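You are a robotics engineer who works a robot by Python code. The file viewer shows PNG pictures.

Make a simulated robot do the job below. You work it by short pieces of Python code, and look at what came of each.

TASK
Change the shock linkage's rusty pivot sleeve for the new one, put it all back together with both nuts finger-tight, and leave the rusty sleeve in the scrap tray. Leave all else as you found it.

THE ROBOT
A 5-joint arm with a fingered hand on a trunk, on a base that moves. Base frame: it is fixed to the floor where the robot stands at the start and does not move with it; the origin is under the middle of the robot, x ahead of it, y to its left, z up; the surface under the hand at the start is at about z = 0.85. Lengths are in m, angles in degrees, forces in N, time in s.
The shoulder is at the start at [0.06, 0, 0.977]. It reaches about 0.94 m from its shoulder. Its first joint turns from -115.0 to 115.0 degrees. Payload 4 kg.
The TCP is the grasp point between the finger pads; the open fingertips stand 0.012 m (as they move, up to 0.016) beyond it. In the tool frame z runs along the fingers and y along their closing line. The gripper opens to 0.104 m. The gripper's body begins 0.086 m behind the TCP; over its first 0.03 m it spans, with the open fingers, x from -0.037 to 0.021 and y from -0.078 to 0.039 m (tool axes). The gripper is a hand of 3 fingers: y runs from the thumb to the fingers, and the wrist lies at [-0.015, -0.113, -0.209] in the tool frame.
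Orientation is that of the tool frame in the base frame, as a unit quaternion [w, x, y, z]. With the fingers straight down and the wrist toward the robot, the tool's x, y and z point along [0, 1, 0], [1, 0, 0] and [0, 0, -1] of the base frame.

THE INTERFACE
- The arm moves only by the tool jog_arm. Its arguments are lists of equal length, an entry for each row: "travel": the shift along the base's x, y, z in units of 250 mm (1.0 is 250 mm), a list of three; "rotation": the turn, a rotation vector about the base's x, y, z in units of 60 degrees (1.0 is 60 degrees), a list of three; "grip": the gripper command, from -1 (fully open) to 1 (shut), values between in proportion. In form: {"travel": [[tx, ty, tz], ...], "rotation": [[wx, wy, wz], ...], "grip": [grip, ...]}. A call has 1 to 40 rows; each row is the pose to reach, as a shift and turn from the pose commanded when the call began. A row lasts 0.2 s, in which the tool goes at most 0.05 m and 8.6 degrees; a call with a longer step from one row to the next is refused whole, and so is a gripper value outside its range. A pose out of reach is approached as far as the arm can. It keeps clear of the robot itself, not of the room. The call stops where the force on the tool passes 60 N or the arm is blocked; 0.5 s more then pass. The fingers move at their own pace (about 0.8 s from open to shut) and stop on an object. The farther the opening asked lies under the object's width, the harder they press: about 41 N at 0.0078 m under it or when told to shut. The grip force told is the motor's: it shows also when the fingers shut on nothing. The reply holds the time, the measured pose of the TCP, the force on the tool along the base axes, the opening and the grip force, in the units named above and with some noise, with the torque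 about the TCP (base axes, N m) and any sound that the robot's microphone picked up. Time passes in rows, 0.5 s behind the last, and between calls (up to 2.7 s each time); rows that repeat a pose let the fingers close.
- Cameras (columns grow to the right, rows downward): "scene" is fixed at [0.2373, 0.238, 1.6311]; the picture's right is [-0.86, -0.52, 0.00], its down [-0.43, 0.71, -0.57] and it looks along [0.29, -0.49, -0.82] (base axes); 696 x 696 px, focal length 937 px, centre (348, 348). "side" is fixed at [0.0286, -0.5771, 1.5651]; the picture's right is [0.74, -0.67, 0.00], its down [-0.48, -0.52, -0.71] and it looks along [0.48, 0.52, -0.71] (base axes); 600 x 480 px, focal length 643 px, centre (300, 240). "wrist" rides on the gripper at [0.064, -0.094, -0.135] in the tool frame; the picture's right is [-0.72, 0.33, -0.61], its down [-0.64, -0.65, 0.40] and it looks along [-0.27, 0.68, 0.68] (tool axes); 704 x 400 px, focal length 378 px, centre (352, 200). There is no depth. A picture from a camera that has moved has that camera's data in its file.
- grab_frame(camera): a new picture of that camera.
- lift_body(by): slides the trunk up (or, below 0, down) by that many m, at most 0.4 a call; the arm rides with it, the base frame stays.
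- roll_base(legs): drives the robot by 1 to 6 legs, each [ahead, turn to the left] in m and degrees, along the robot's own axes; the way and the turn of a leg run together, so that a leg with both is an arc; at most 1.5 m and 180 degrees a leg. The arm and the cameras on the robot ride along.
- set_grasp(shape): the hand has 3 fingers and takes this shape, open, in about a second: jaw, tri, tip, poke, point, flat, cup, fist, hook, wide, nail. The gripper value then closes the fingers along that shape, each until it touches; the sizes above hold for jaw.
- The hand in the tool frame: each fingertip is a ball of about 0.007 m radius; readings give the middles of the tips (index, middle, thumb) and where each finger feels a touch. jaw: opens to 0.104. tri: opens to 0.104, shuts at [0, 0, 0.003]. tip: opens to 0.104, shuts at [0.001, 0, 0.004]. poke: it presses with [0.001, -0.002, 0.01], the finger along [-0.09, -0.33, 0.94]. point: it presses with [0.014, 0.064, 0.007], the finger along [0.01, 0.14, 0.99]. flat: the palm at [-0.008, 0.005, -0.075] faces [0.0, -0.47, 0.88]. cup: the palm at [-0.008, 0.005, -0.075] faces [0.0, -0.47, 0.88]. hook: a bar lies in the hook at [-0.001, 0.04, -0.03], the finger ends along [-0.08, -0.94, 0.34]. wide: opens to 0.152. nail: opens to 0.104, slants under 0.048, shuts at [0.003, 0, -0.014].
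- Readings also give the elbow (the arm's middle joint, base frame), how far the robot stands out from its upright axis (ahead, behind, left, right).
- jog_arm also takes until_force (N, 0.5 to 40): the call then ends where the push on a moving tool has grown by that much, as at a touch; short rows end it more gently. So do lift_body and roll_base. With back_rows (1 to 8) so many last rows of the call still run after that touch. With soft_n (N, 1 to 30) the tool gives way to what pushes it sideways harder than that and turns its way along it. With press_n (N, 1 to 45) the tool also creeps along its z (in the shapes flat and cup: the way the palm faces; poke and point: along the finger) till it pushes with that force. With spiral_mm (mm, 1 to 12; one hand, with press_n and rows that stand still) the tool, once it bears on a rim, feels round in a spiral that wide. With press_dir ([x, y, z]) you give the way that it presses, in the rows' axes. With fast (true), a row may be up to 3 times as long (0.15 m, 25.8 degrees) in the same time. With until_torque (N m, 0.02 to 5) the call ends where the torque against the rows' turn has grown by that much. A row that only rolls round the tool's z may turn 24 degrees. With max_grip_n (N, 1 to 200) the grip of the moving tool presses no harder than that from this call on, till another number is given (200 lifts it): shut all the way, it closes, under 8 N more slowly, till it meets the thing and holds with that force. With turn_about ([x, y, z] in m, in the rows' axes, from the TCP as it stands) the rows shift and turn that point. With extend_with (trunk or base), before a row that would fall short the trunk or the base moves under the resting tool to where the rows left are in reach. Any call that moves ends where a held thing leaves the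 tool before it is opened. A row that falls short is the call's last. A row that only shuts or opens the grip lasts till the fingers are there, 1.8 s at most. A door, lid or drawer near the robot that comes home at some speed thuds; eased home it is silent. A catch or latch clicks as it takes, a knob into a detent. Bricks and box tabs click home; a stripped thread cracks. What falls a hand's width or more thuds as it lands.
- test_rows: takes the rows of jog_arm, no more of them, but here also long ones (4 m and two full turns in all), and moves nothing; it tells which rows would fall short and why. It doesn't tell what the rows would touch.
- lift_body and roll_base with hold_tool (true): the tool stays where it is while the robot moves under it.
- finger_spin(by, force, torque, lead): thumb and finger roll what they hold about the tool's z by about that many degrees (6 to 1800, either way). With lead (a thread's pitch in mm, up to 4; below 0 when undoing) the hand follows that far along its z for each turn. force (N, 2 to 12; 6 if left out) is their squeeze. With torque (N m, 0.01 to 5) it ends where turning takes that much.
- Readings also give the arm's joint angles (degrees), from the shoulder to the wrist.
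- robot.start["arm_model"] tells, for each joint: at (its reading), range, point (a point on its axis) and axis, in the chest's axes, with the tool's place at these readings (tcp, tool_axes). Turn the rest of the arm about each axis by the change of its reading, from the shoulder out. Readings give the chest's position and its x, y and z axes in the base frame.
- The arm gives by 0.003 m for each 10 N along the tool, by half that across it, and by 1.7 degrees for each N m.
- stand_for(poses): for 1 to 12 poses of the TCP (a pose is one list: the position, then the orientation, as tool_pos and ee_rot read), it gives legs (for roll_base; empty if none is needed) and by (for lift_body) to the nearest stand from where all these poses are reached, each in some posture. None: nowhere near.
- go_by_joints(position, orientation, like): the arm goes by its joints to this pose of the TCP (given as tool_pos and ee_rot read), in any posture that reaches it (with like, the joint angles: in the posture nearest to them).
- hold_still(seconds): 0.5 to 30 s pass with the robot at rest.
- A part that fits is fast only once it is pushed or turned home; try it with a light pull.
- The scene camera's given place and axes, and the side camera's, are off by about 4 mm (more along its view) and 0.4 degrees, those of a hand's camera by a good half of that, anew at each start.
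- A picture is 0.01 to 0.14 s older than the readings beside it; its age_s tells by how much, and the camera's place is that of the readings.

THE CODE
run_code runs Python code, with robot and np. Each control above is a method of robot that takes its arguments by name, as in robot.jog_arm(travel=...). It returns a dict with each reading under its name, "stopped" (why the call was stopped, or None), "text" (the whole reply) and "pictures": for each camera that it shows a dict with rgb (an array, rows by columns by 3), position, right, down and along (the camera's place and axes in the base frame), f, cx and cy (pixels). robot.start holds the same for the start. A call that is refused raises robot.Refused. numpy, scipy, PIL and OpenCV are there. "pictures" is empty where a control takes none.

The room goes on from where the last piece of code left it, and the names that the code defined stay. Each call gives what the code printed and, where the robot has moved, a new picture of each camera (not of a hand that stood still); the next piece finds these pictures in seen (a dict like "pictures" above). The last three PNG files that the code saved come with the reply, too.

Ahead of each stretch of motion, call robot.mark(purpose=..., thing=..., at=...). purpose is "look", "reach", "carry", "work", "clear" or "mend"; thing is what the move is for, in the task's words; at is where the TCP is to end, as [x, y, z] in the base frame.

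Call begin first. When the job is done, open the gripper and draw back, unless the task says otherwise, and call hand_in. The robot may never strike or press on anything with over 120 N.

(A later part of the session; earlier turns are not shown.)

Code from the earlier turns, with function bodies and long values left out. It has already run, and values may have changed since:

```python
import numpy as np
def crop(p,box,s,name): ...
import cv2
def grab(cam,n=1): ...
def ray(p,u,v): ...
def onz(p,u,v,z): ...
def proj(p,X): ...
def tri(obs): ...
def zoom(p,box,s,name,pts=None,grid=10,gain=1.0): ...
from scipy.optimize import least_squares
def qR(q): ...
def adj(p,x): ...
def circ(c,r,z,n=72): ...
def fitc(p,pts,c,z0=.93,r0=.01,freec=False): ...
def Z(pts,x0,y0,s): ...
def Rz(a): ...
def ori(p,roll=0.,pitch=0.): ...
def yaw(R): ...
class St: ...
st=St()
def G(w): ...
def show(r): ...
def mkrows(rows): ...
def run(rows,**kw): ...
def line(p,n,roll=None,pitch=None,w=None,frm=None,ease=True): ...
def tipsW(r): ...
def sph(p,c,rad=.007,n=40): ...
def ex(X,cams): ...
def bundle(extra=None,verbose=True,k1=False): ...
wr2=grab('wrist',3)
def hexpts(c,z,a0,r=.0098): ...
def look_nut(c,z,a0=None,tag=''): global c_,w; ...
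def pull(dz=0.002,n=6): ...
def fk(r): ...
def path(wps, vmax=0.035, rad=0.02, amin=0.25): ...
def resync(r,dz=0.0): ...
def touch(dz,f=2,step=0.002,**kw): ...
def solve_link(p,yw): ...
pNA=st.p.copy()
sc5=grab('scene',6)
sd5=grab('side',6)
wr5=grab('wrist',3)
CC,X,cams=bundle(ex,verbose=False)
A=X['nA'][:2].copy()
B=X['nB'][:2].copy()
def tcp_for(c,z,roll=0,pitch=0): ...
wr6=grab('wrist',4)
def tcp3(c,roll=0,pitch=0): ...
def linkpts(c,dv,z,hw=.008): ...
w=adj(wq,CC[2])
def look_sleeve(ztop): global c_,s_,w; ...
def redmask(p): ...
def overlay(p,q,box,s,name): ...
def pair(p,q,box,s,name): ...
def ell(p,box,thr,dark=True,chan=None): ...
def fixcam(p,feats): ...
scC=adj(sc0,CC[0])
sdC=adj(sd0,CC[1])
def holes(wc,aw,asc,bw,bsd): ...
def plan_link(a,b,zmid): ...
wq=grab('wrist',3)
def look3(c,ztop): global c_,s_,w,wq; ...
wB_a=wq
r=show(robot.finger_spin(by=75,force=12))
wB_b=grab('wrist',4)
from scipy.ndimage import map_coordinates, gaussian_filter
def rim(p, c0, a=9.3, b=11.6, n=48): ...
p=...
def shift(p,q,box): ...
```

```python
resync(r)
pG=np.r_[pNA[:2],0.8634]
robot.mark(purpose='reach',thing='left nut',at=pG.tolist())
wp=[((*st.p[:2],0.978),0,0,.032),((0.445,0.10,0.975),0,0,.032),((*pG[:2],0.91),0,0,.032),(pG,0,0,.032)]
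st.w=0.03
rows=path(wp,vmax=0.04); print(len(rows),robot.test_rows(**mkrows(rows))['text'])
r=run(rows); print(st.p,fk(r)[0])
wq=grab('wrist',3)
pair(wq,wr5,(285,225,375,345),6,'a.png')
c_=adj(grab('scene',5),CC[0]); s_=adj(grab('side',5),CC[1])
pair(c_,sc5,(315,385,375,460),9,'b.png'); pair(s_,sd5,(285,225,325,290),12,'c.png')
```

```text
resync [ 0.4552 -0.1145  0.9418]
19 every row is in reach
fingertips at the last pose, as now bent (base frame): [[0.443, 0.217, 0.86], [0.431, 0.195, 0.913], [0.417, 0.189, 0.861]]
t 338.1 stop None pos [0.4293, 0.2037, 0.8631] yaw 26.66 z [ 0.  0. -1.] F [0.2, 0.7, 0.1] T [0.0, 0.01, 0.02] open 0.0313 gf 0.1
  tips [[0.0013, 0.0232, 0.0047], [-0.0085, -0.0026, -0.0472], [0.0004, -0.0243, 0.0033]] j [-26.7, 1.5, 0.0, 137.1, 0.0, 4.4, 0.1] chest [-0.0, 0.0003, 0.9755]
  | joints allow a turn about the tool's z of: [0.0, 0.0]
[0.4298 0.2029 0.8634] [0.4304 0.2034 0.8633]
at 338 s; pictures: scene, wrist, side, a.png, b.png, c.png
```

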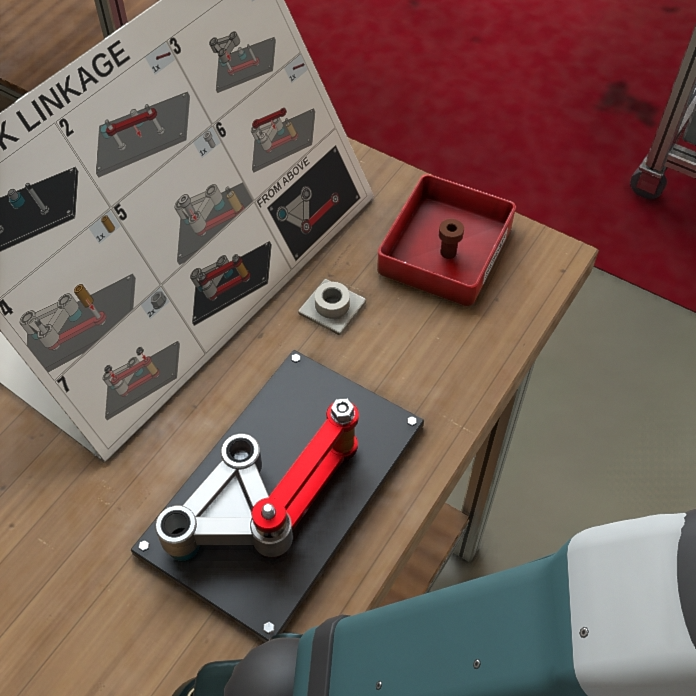

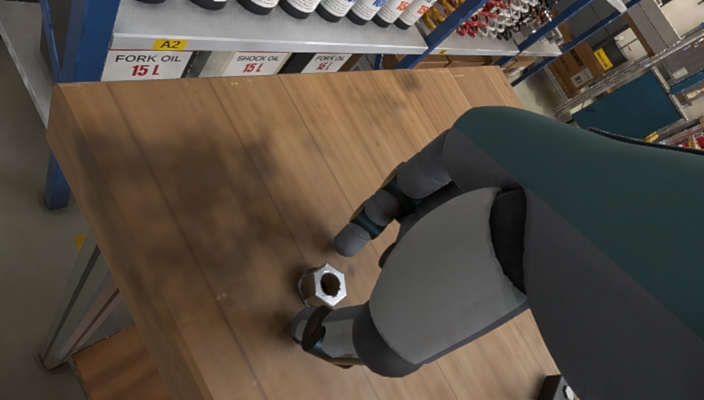

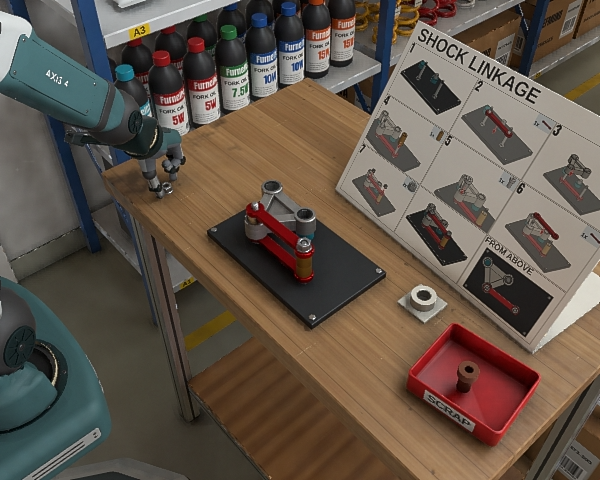

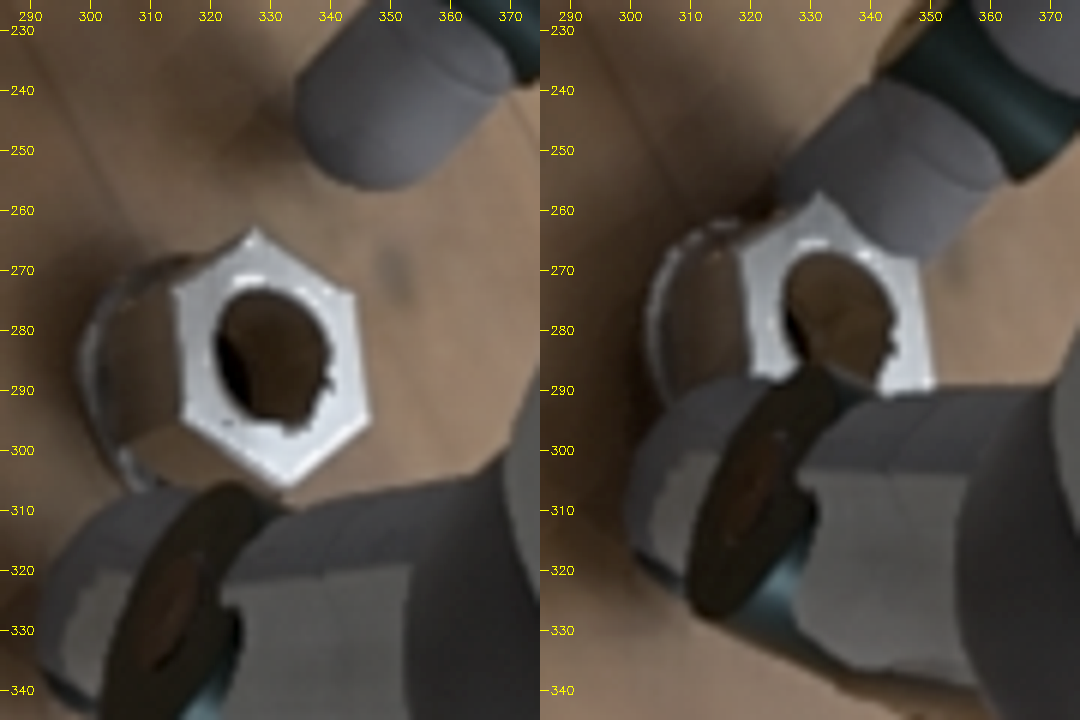

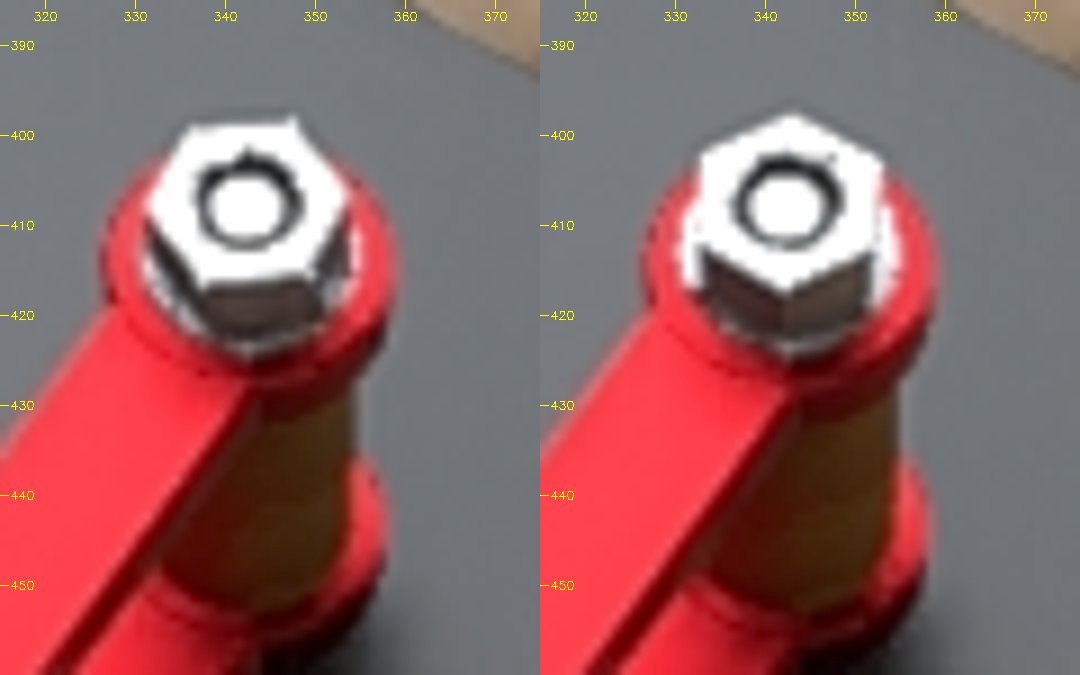

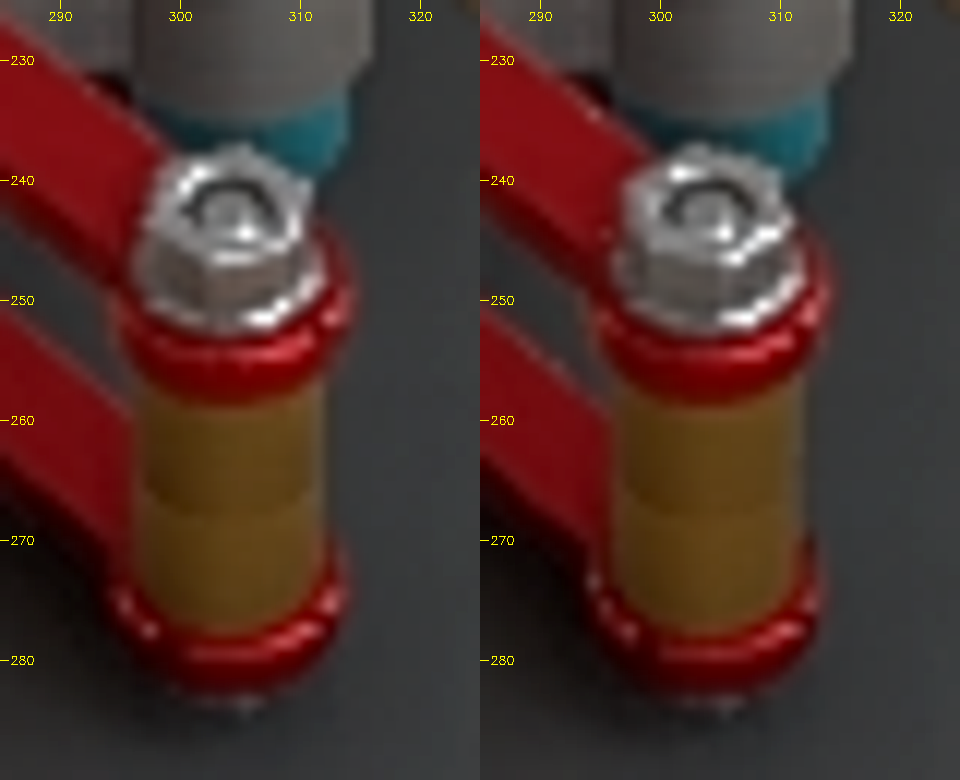

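```python
def relpose(p,q,ztab=0.851):
    # pose of picture q, given picture p, from table-plane flow
    P=adj(p,CC[2]); g0=cv2.cvtColor(p['rgb'],cv2.COLOR_RGB2GRAY); g1=cv2.cvtColor(q['rgb'],cv2.COLOR_RGB2GRAY)
    hp=lambda g:np.clip((g.astype(np.float32)/(gaussian_filter(g.astype(np.float32),8)+1)-1)*500+128,0,255).astype(np.uint8)
    m=np.zeros(g0.shape,np.uint8); cv2.fillPoly(m,[np.array([(75,95),(470,80),(430,125),(320,200),(275,250),(275,385),(235,385),(75,150)])],255)
    pts=cv2.goodFeaturesToTrack(hp(g0),200,.02,6,mask=m,blockSize=7)
    n,ok,er=cv2.calcOpticalFlowPyrLK(hp(g0),hp(g1),pts,None,winSize=(25,25),maxLevel=2)
    a=pts[ok[:,0]==1,0]+.5;b=n[ok[:,0]==1,0]+.5
    W=np.array([onz(P,u,v,ztab) for u,v in a]); Q=dict(P)
    s=least_squares(lambda e:(proj(adj(Q,e),W)-b).ravel(),np.zeros(6),x_scale=.001,loss='soft_l1',f_scale=.3)
    print(len(a),np.median(np.abs(s.fun)),np.round(s.x*1000,1)); return P,adj(Q,s.x)
P5,Pq=relpose(wr5,wq)
def totool(P,Xw):
    Rw=np.stack([P['right'],P['down'],P['along']],1); return Rw.T@(Xw-P['position'])
nw=onz(P5,334.5,278.2,0.8623); print(proj(Pq,nw))
Rtc=st.R.T@np.stack([Pq['right'],Pq['down'],Pq['along']],1)
print('nut offset in tool (mm)',Rtc@(totool(Pq,nw)-totool(P5,nw))*1000)
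print(wq['position']-wr5['position'],wq['along']-wr5['along'])
```

```text
122 0.2043194470795413 [ 1.  -2.6 -0.6 -2.8  1.4  2.5]
[332.11   282.5448]
nut offset in tool (mm) [-0.7227 -1.2792  1.9716]
[0.0012 0.002  0.0026] [-0.0003  0.0001 -0.0003]
at 338 s; pictures: none, as the robot has not moved
```

```python
p=st.p+st.R@np.array([-0.0002,-0.0026,0.0016])
robot.mark(purpose='reach',thing='left nut',at=p.tolist())
r=run([(p,0,0,0.032),(p,0,0,0.)],max_grip_n=7)
wrA1=grab('wrist',3); resync(r)
tg=np.r_[0.4584,-0.0041,0.9555]
robot.mark(purpose='carry',thing='left nut',at=[*tg[:2].tolist(),0.947])
wp=[((*st.p[:2],0.91),0,0,0),((0.443,0.11,0.972),0,0,0),((*tg[:2],0.976),0,0,0),(tg,0,0,0)]
rows=path(wp); print(len(rows),robot.test_rows(**mkrows(rows))['text'])
r=run(rows,max_grip_n=7); print(st.p,fk(r)[0])
look3(A,st.p[2]-.0005)
```

```text
t 339.1 stop None pos [0.4279, 0.202, 0.8629] yaw 26.66 z [ 0.001  0.002 -1.   ] F [1.3, -0.2, 3.0] T [0.05, -0.06, 0.02] open 0.0096 gf 4.0
  tips [[0.0005, 0.0149, 0.0051], [-0.0089, -0.0036, -0.0476], [0.0001, -0.0154, 0.0047]] j [-26.7, 1.3, 0.0, 137.7, 0.0, 3.9, 0.1] chest [-0.0001, 0.0002, 0.9756]
  | touch: [[0.0018, 0.0147, 0.0102], -, [0.0018, -0.0077, 0.0037]]
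  | joints allow a turn about the tool's z of: [0.0, 0.0]
  resync [0.4281 0.2023 0.8626]
16 every row is in reach
fingertips at the last pose, as now bent (base frame): [[0.473, -0.005, 0.95], [0.454, -0.013, 1.002], [0.443, -0.004, 0.951]]
t 342.8 stop None pos [0.4577, -0.0046, 0.9558] yaw -2.75 z [-0.004  0.002 -1.   ] F [-0.2, 0.7, -0.3] T [-0.01, 0.01, -0.02] open 0.0111 gf 6.7
  tips [[0.001, 0.0139, 0.0036], [-0.0092, -0.0022, -0.0587], [0.0005, -0.0127, 0.0029]] j [2.8, -12.6, 0.0, 133.6, 0.0, 22.3, 0.0] chest [-0.0, 0.0002, 0.9755]
  | touch: [[0.0011, 0.0087, 0.004], -, [0.0007, -0.0079, 0.0033]]
  | joints allow a turn about the tool's z of: [0.0, 0.0]
[ 0.4584 -0.0041  0.9555] [ 0.4583 -0.0042  0.9545]
at 343 s; pictures: scene, wrist, side, a.png, b.png, c.png
```

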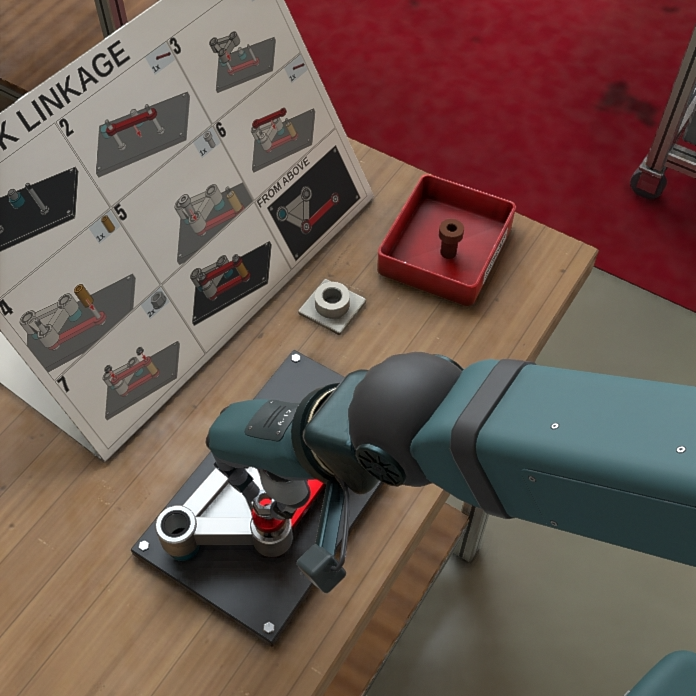

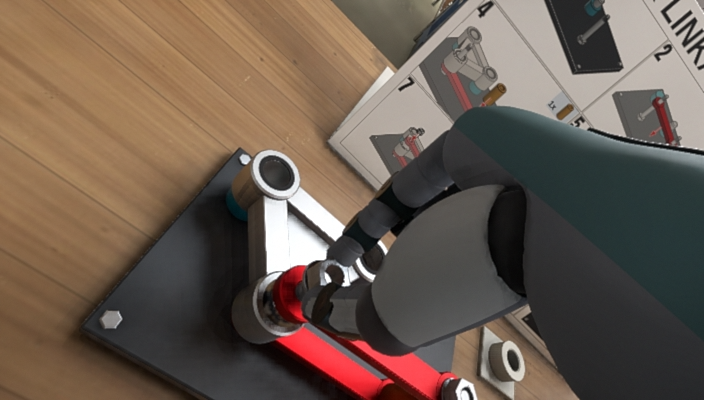

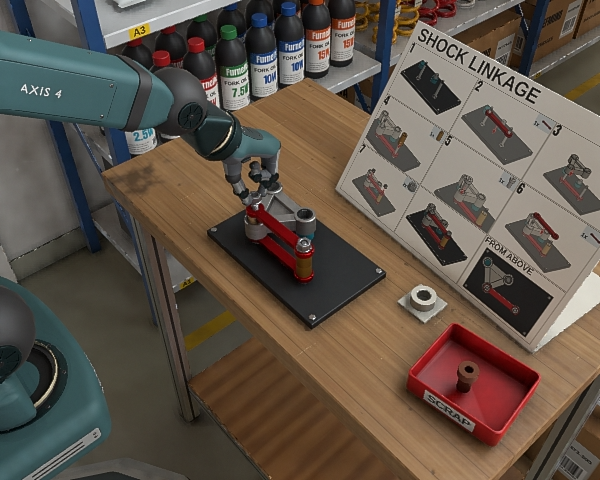

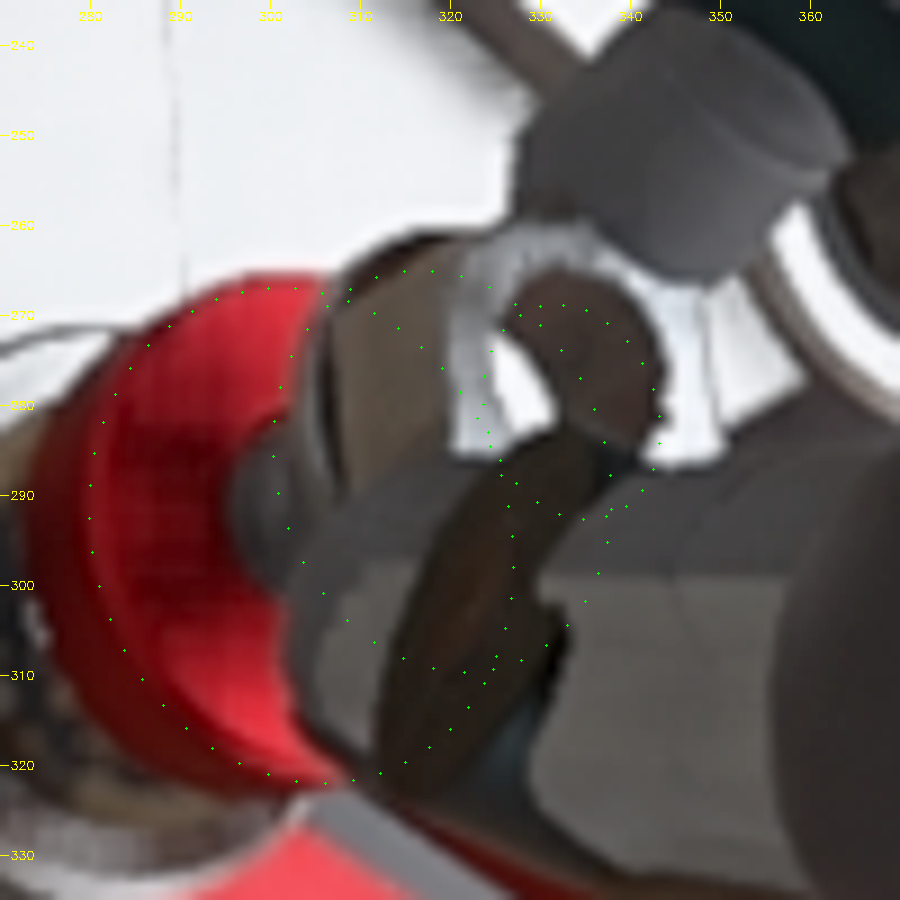

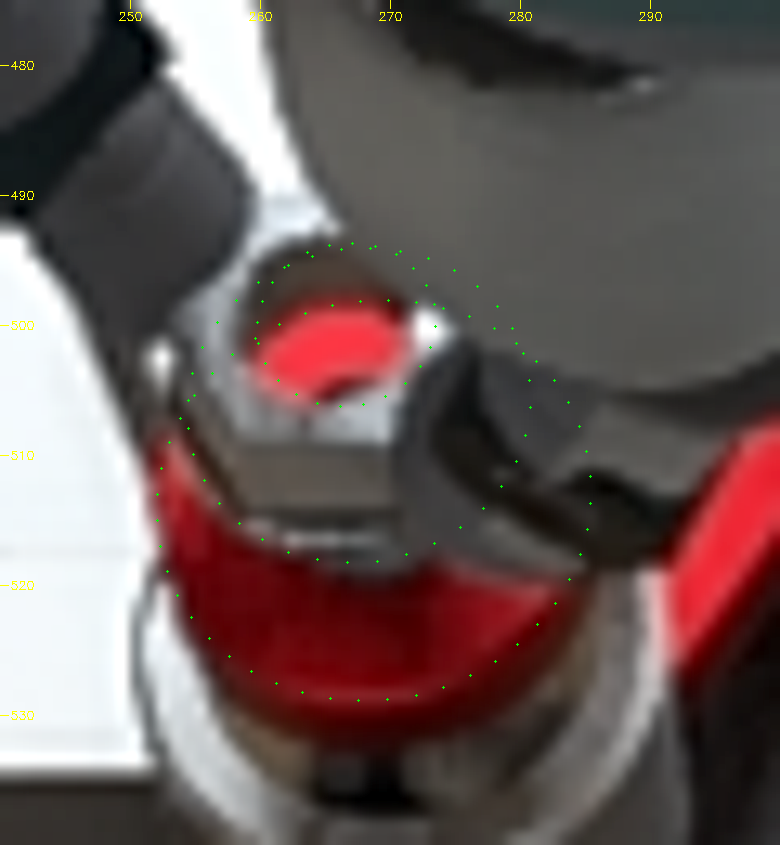

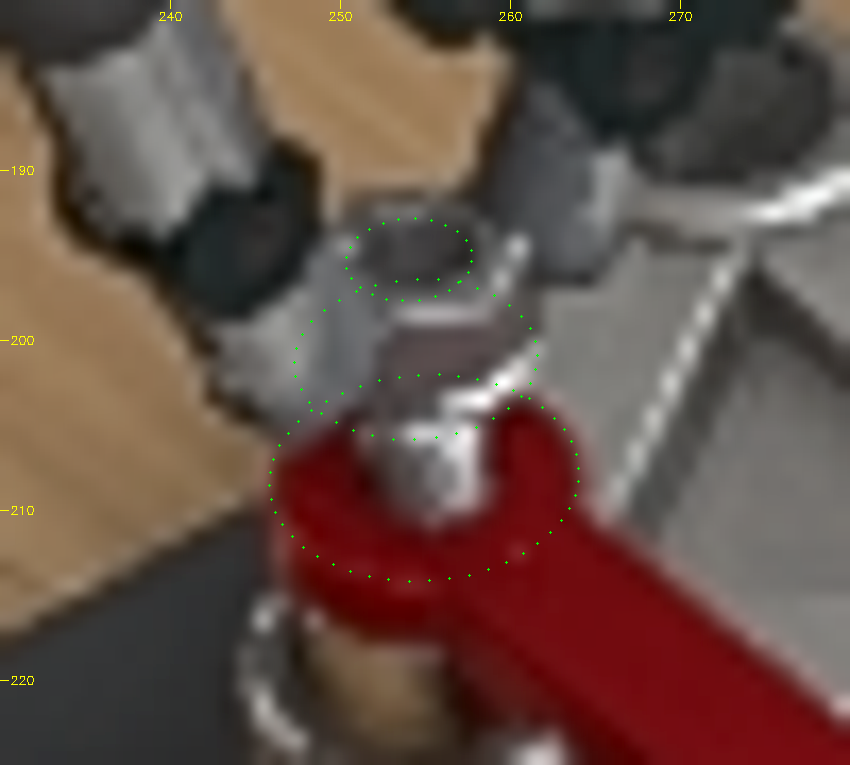

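```python
n1,res=tri([(scC,264.9,499.6),(sdC,254.5,194.7)]); n2,res2=tri([(scC,264.9,499.6),(sdC,254.5,194.7),(w,334.5,276.2+.8)])
print(n1,(n1[:2]-A)*1000,res,n2,(n2[:2]-A)*1000,res2)
dlt=A-(n1[:2]+n2[:2])/2; print(dlt)
p1=np.r_[st.p[:2]+dlt,st.p[2]-0.001]
rows=[(p1,0,0,0)]+[((p1[0],p1[1],z),0,0,0) for z in np.arange(p1[2]-.0015,0.9425,-.0015)]
r=run(rows,until_force=2.5,max_grip_n=7)
if r['stopped']: resync(r)
look3(A,.9472)
```

```text
[ 0.4587 -0.0033  0.955 ] [1.2846 0.4824] [array([0., 0.]), array([ 0., -0.])] [ 0.4588 -0.0034  0.9552] [1.3579 0.4551] [array([-0.1, -0.1]), array([ 0.1, -0.1]), array([-0.4,  0.5])]
[-0.0013 -0.0005]
t 344.7 stop stopped in row 7: the force on the tool changed by as much as was asked; the commanded pose now lies on the row's line, as far along as the tool got pos [0.4569, -0.0054, 0.9473] yaw -2.75 z [-0.004  0.002 -1.   ] F [0.6, -0.1, -0.6] T [-0.02, -0.02, -0.03] open 0.0111 gf 7.0
  tips [[0.001, 0.0139, 0.0036], [-0.0092, -0.0022, -0.0587], [0.0021, -0.0135, 0.0027]] j [2.9, -12.2, 0.0, 134.7, 0.0, 20.8, 0.0] chest [-0.0, 0.0002, 0.9755]
  | touch: [[0.0016, 0.0103, 0.0042], -, [0.0018, -0.0069, 0.0022]]
  | joints allow a turn about the tool's z of: [0.0, 0.0]
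  | stopped in row 7: the force on the tool changed by as much as was asked; the commanded pose now lies on the row's line, as far along as the tool got
  resync [ 0.4567 -0.0049  0.947 ]
at 345 s; pictures: scene, wrist, side, a.png, b.png, c.png
```

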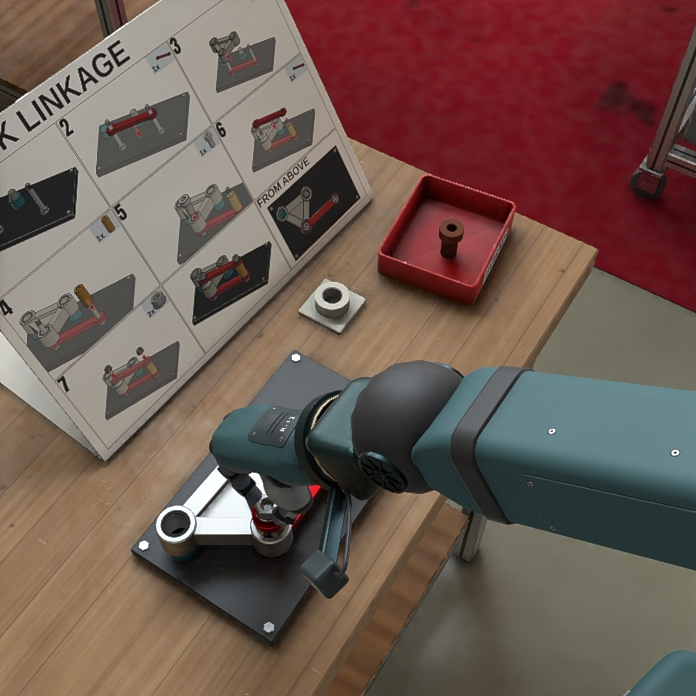

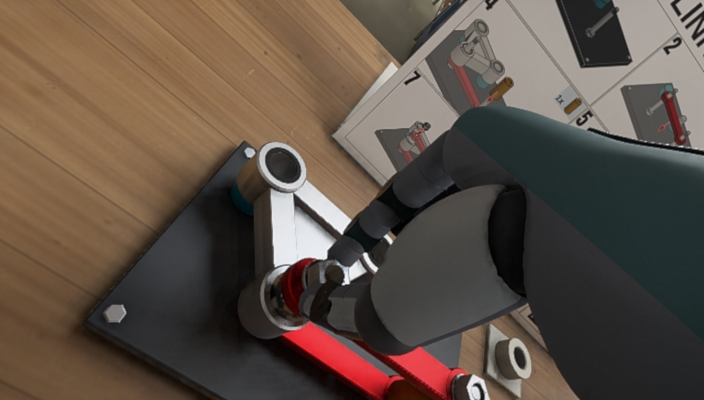

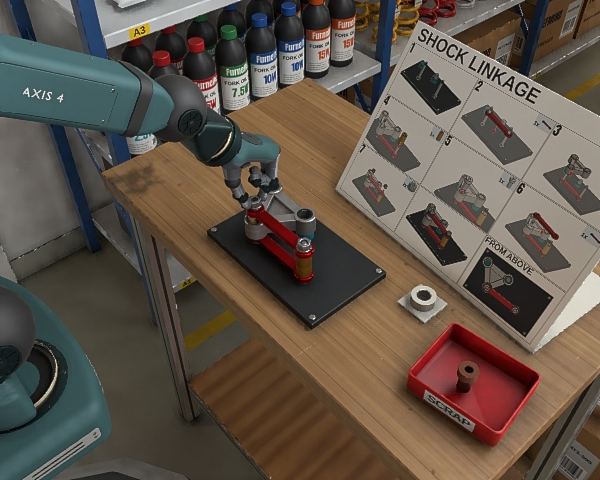

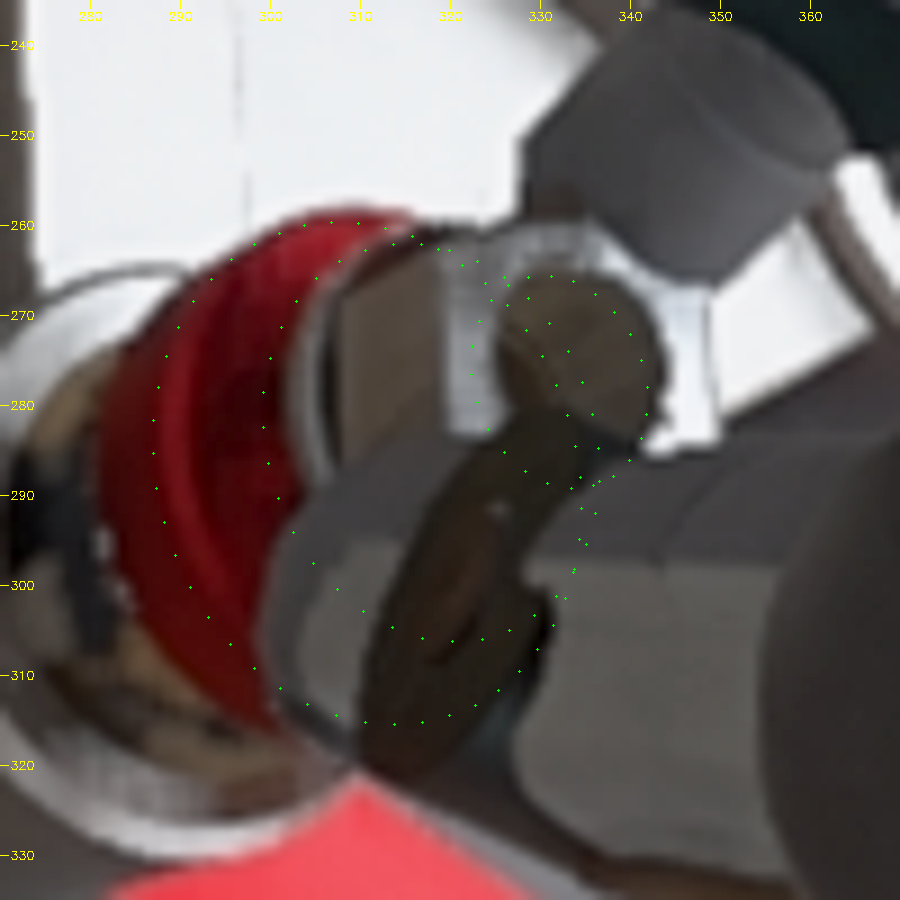

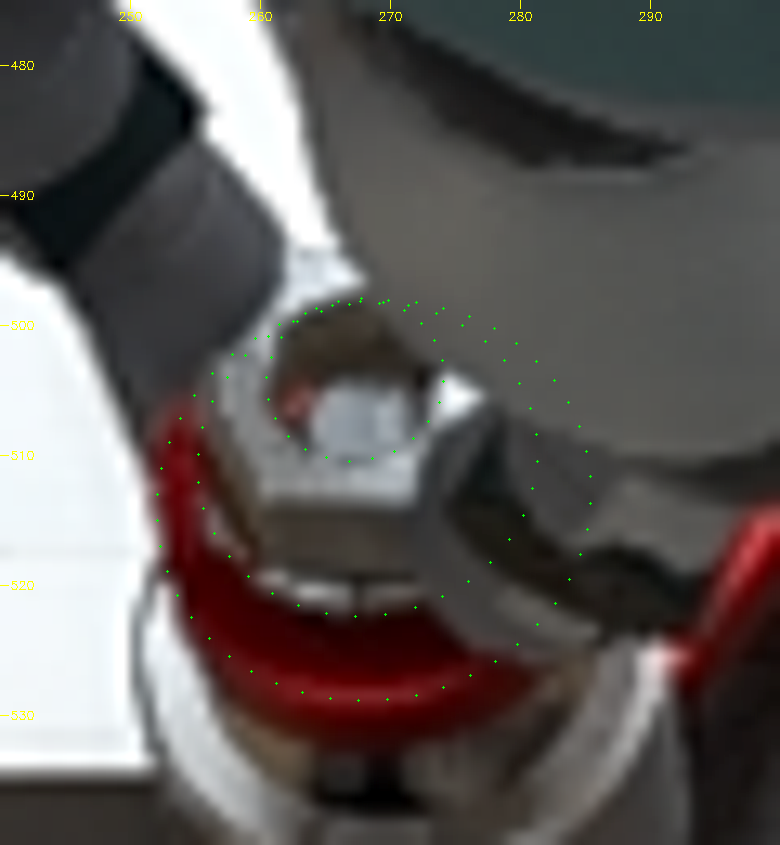

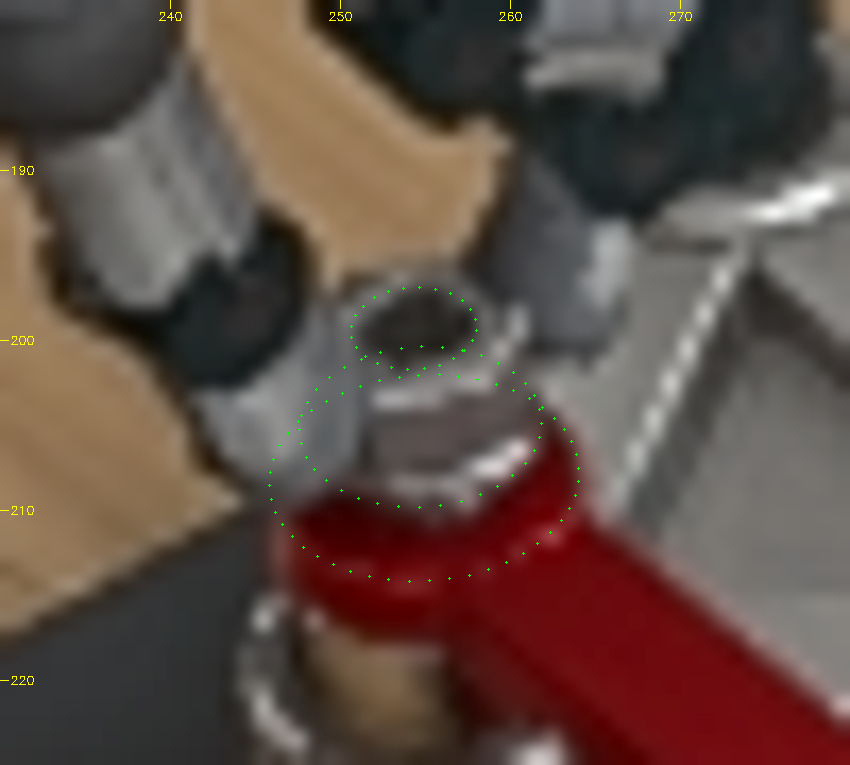

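```python
robot.mark(purpose='work',thing='left nut',at=[float(A[0]),float(A[1]),0.945])
r=run([(st.p+[0.0005,0.0006,-0.002],0,0,0)],max_grip_n=7)
r=show(robot.finger_spin(by=400,force=6))
look3(A,.945)
```

```text
t 345.1 stop None pos [0.457, -0.0054, 0.9468] yaw -2.75 z [-0.003  0.    -1.   ] F [0.2, -0.7, 1.5] T [0.01, 0.04, 0.05] open 0.0111 gf 6.7
  tips [[0.001, 0.0139, 0.0036], [-0.0092, -0.0022, -0.0587], [0.0021, -0.0135, 0.0027]] j [2.9, -12.1, 0.0, 134.8, 0.0, 20.6, 0.0] chest [-0.0002, 0.0001, 0.9756]
  | touch: [[0.0003, 0.0094, 0.0044], -, [0.002, -0.0076, 0.0034]]
  | joints allow a turn about the tool's z of: [0.0, 0.0]
t 365.6 stop None pos [0.4569, -0.0049, 0.9459] yaw -2.75 z [-0.004  0.002 -1.   ] F [-0.6, -0.2, 0.0] T [0.01, 0.0, 0.01] open 0.0206 gf 0.0
  tips [[0.0045, 0.0185, 0.0041], [-0.0086, -0.0019, -0.0515], [-0.002, -0.0169, 0.0027]] j [2.8, -12.1, 0.0, 134.8, 0.0, 20.6, 0.0] chest [-0.0001, 0.0002, 0.9755]
  | fingers rolled: 402.0
  | strokes: 10
at 366 s; pictures: scene, wrist, side, a.png, b.png, c.png
```

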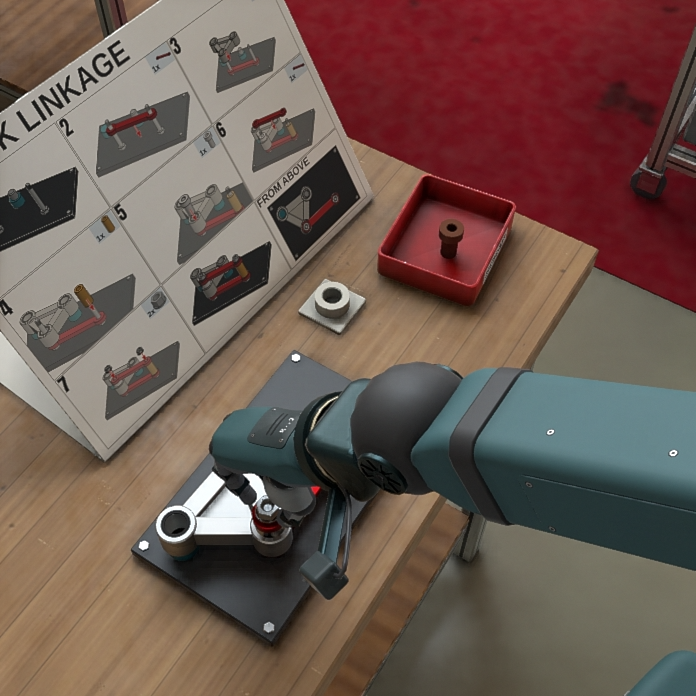

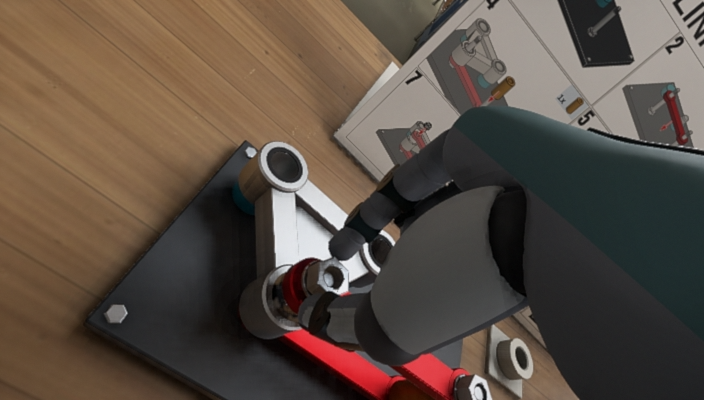

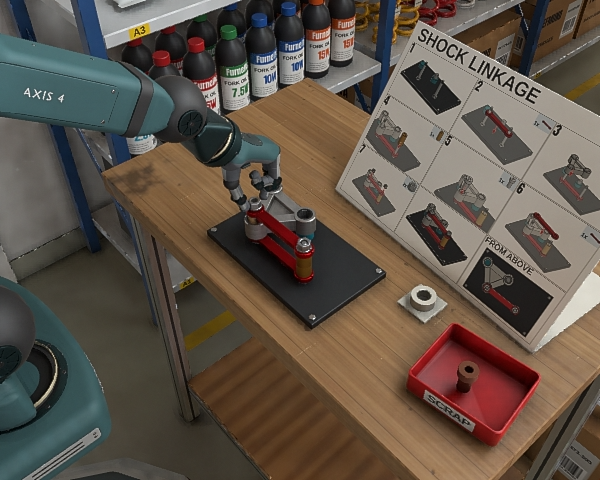

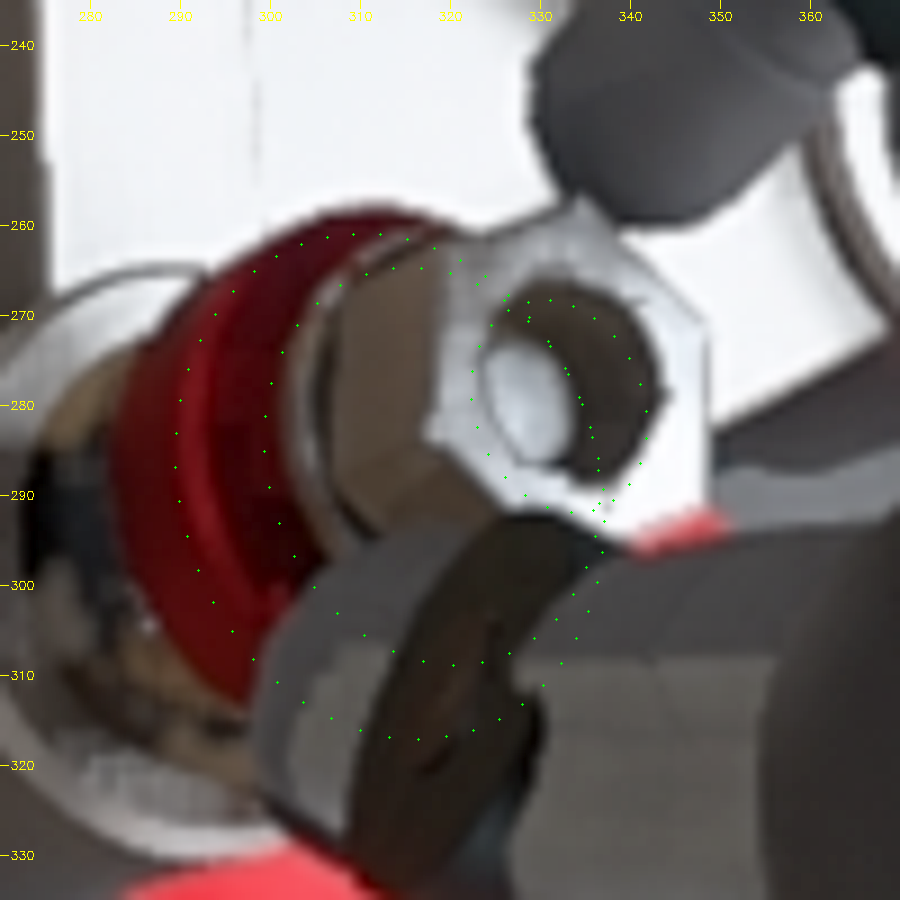

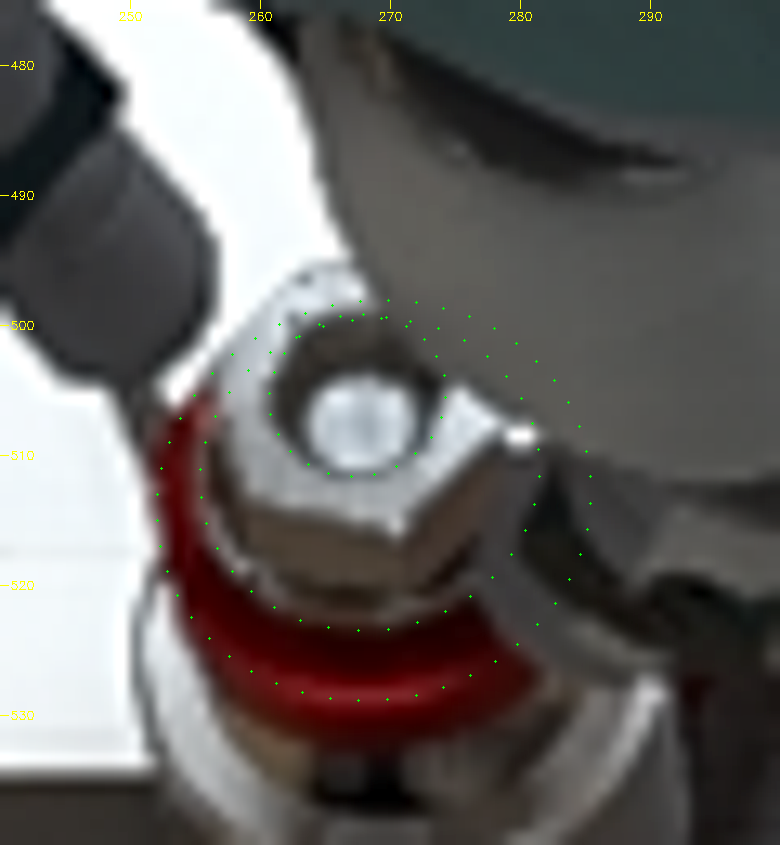

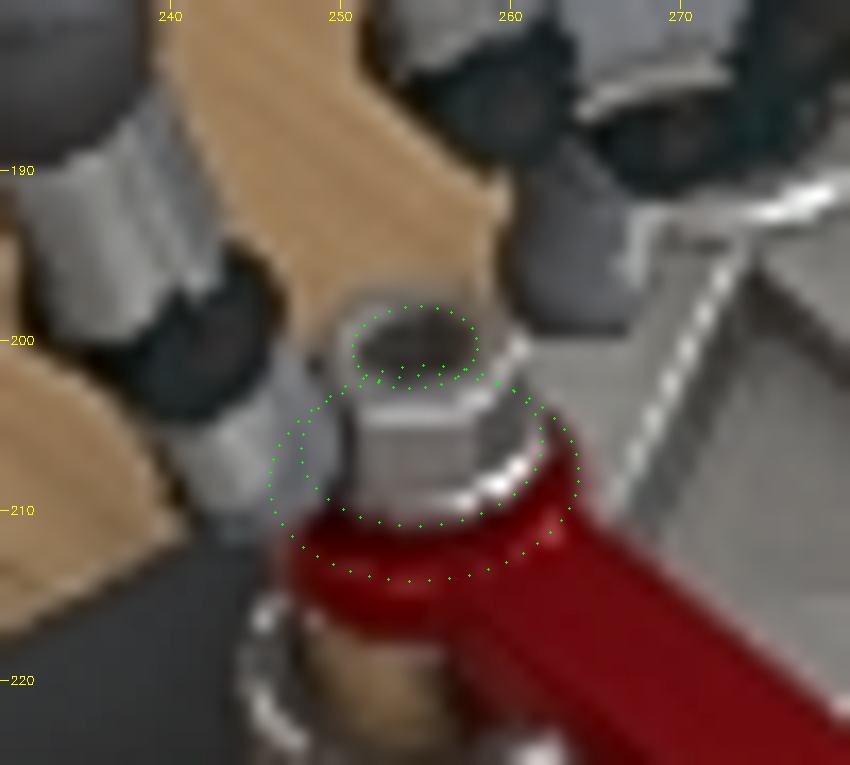

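```python
robot.mark(purpose='work',thing='left nut',at=[float(A[0]),float(A[1]),0.9412])
r=run([(st.p+[0.0004,0,-0.0033],0,0,0.025)])
r=show(robot.finger_spin(by=420,force=6))
look3(A,.9428)
print(rim(wq,(334,277)))
```

```text
t 366.1 stop None pos [0.4578, -0.0036, 0.9431] yaw -2.75 z [-0.004  0.002 -1.   ] F [1.1, -0.3, -0.6] T [0.0, -0.01, 0.03] open 0.0227 gf 0.1
  tips [[0.0007, 0.0205, 0.0037], [-0.0093, -0.0041, -0.047], [-0.0003, -0.0196, 0.0027]] j [2.8, -11.8, 0.0, 135.1, 0.0, 20.0, 0.0] chest [-0.0, 0.0002, 0.9755]
  | joints allow a turn about the tool's z of: [0.0, 0.0]
t 388.9 stop None pos [0.458, -0.0036, 0.9429] yaw -2.75 z [-0.004  0.002 -1.   ] F [-0.8, 0.7, -0.1] T [-0.01, -0.02, 0.01] open 0.0232 gf 0.1
  tips [[0.005, 0.0175, 0.0048], [-0.0084, -0.0026, -0.0506], [-0.0049, -0.0178, 0.0034]] j [2.8, -11.7, 0.0, 135.0, 0.0, 19.9, 0.0] chest [-0.0001, 0.0002, 0.9755]
  | mean force: [0.98, 0.13, 0.02]
  | fingers rolled: 418.0
  | strokes: 10
[332.19 278.82 331.81 279.03   0.38  -0.21]
at 389 s; pictures: scene, wrist, side, a.png, b.png, c.png
```

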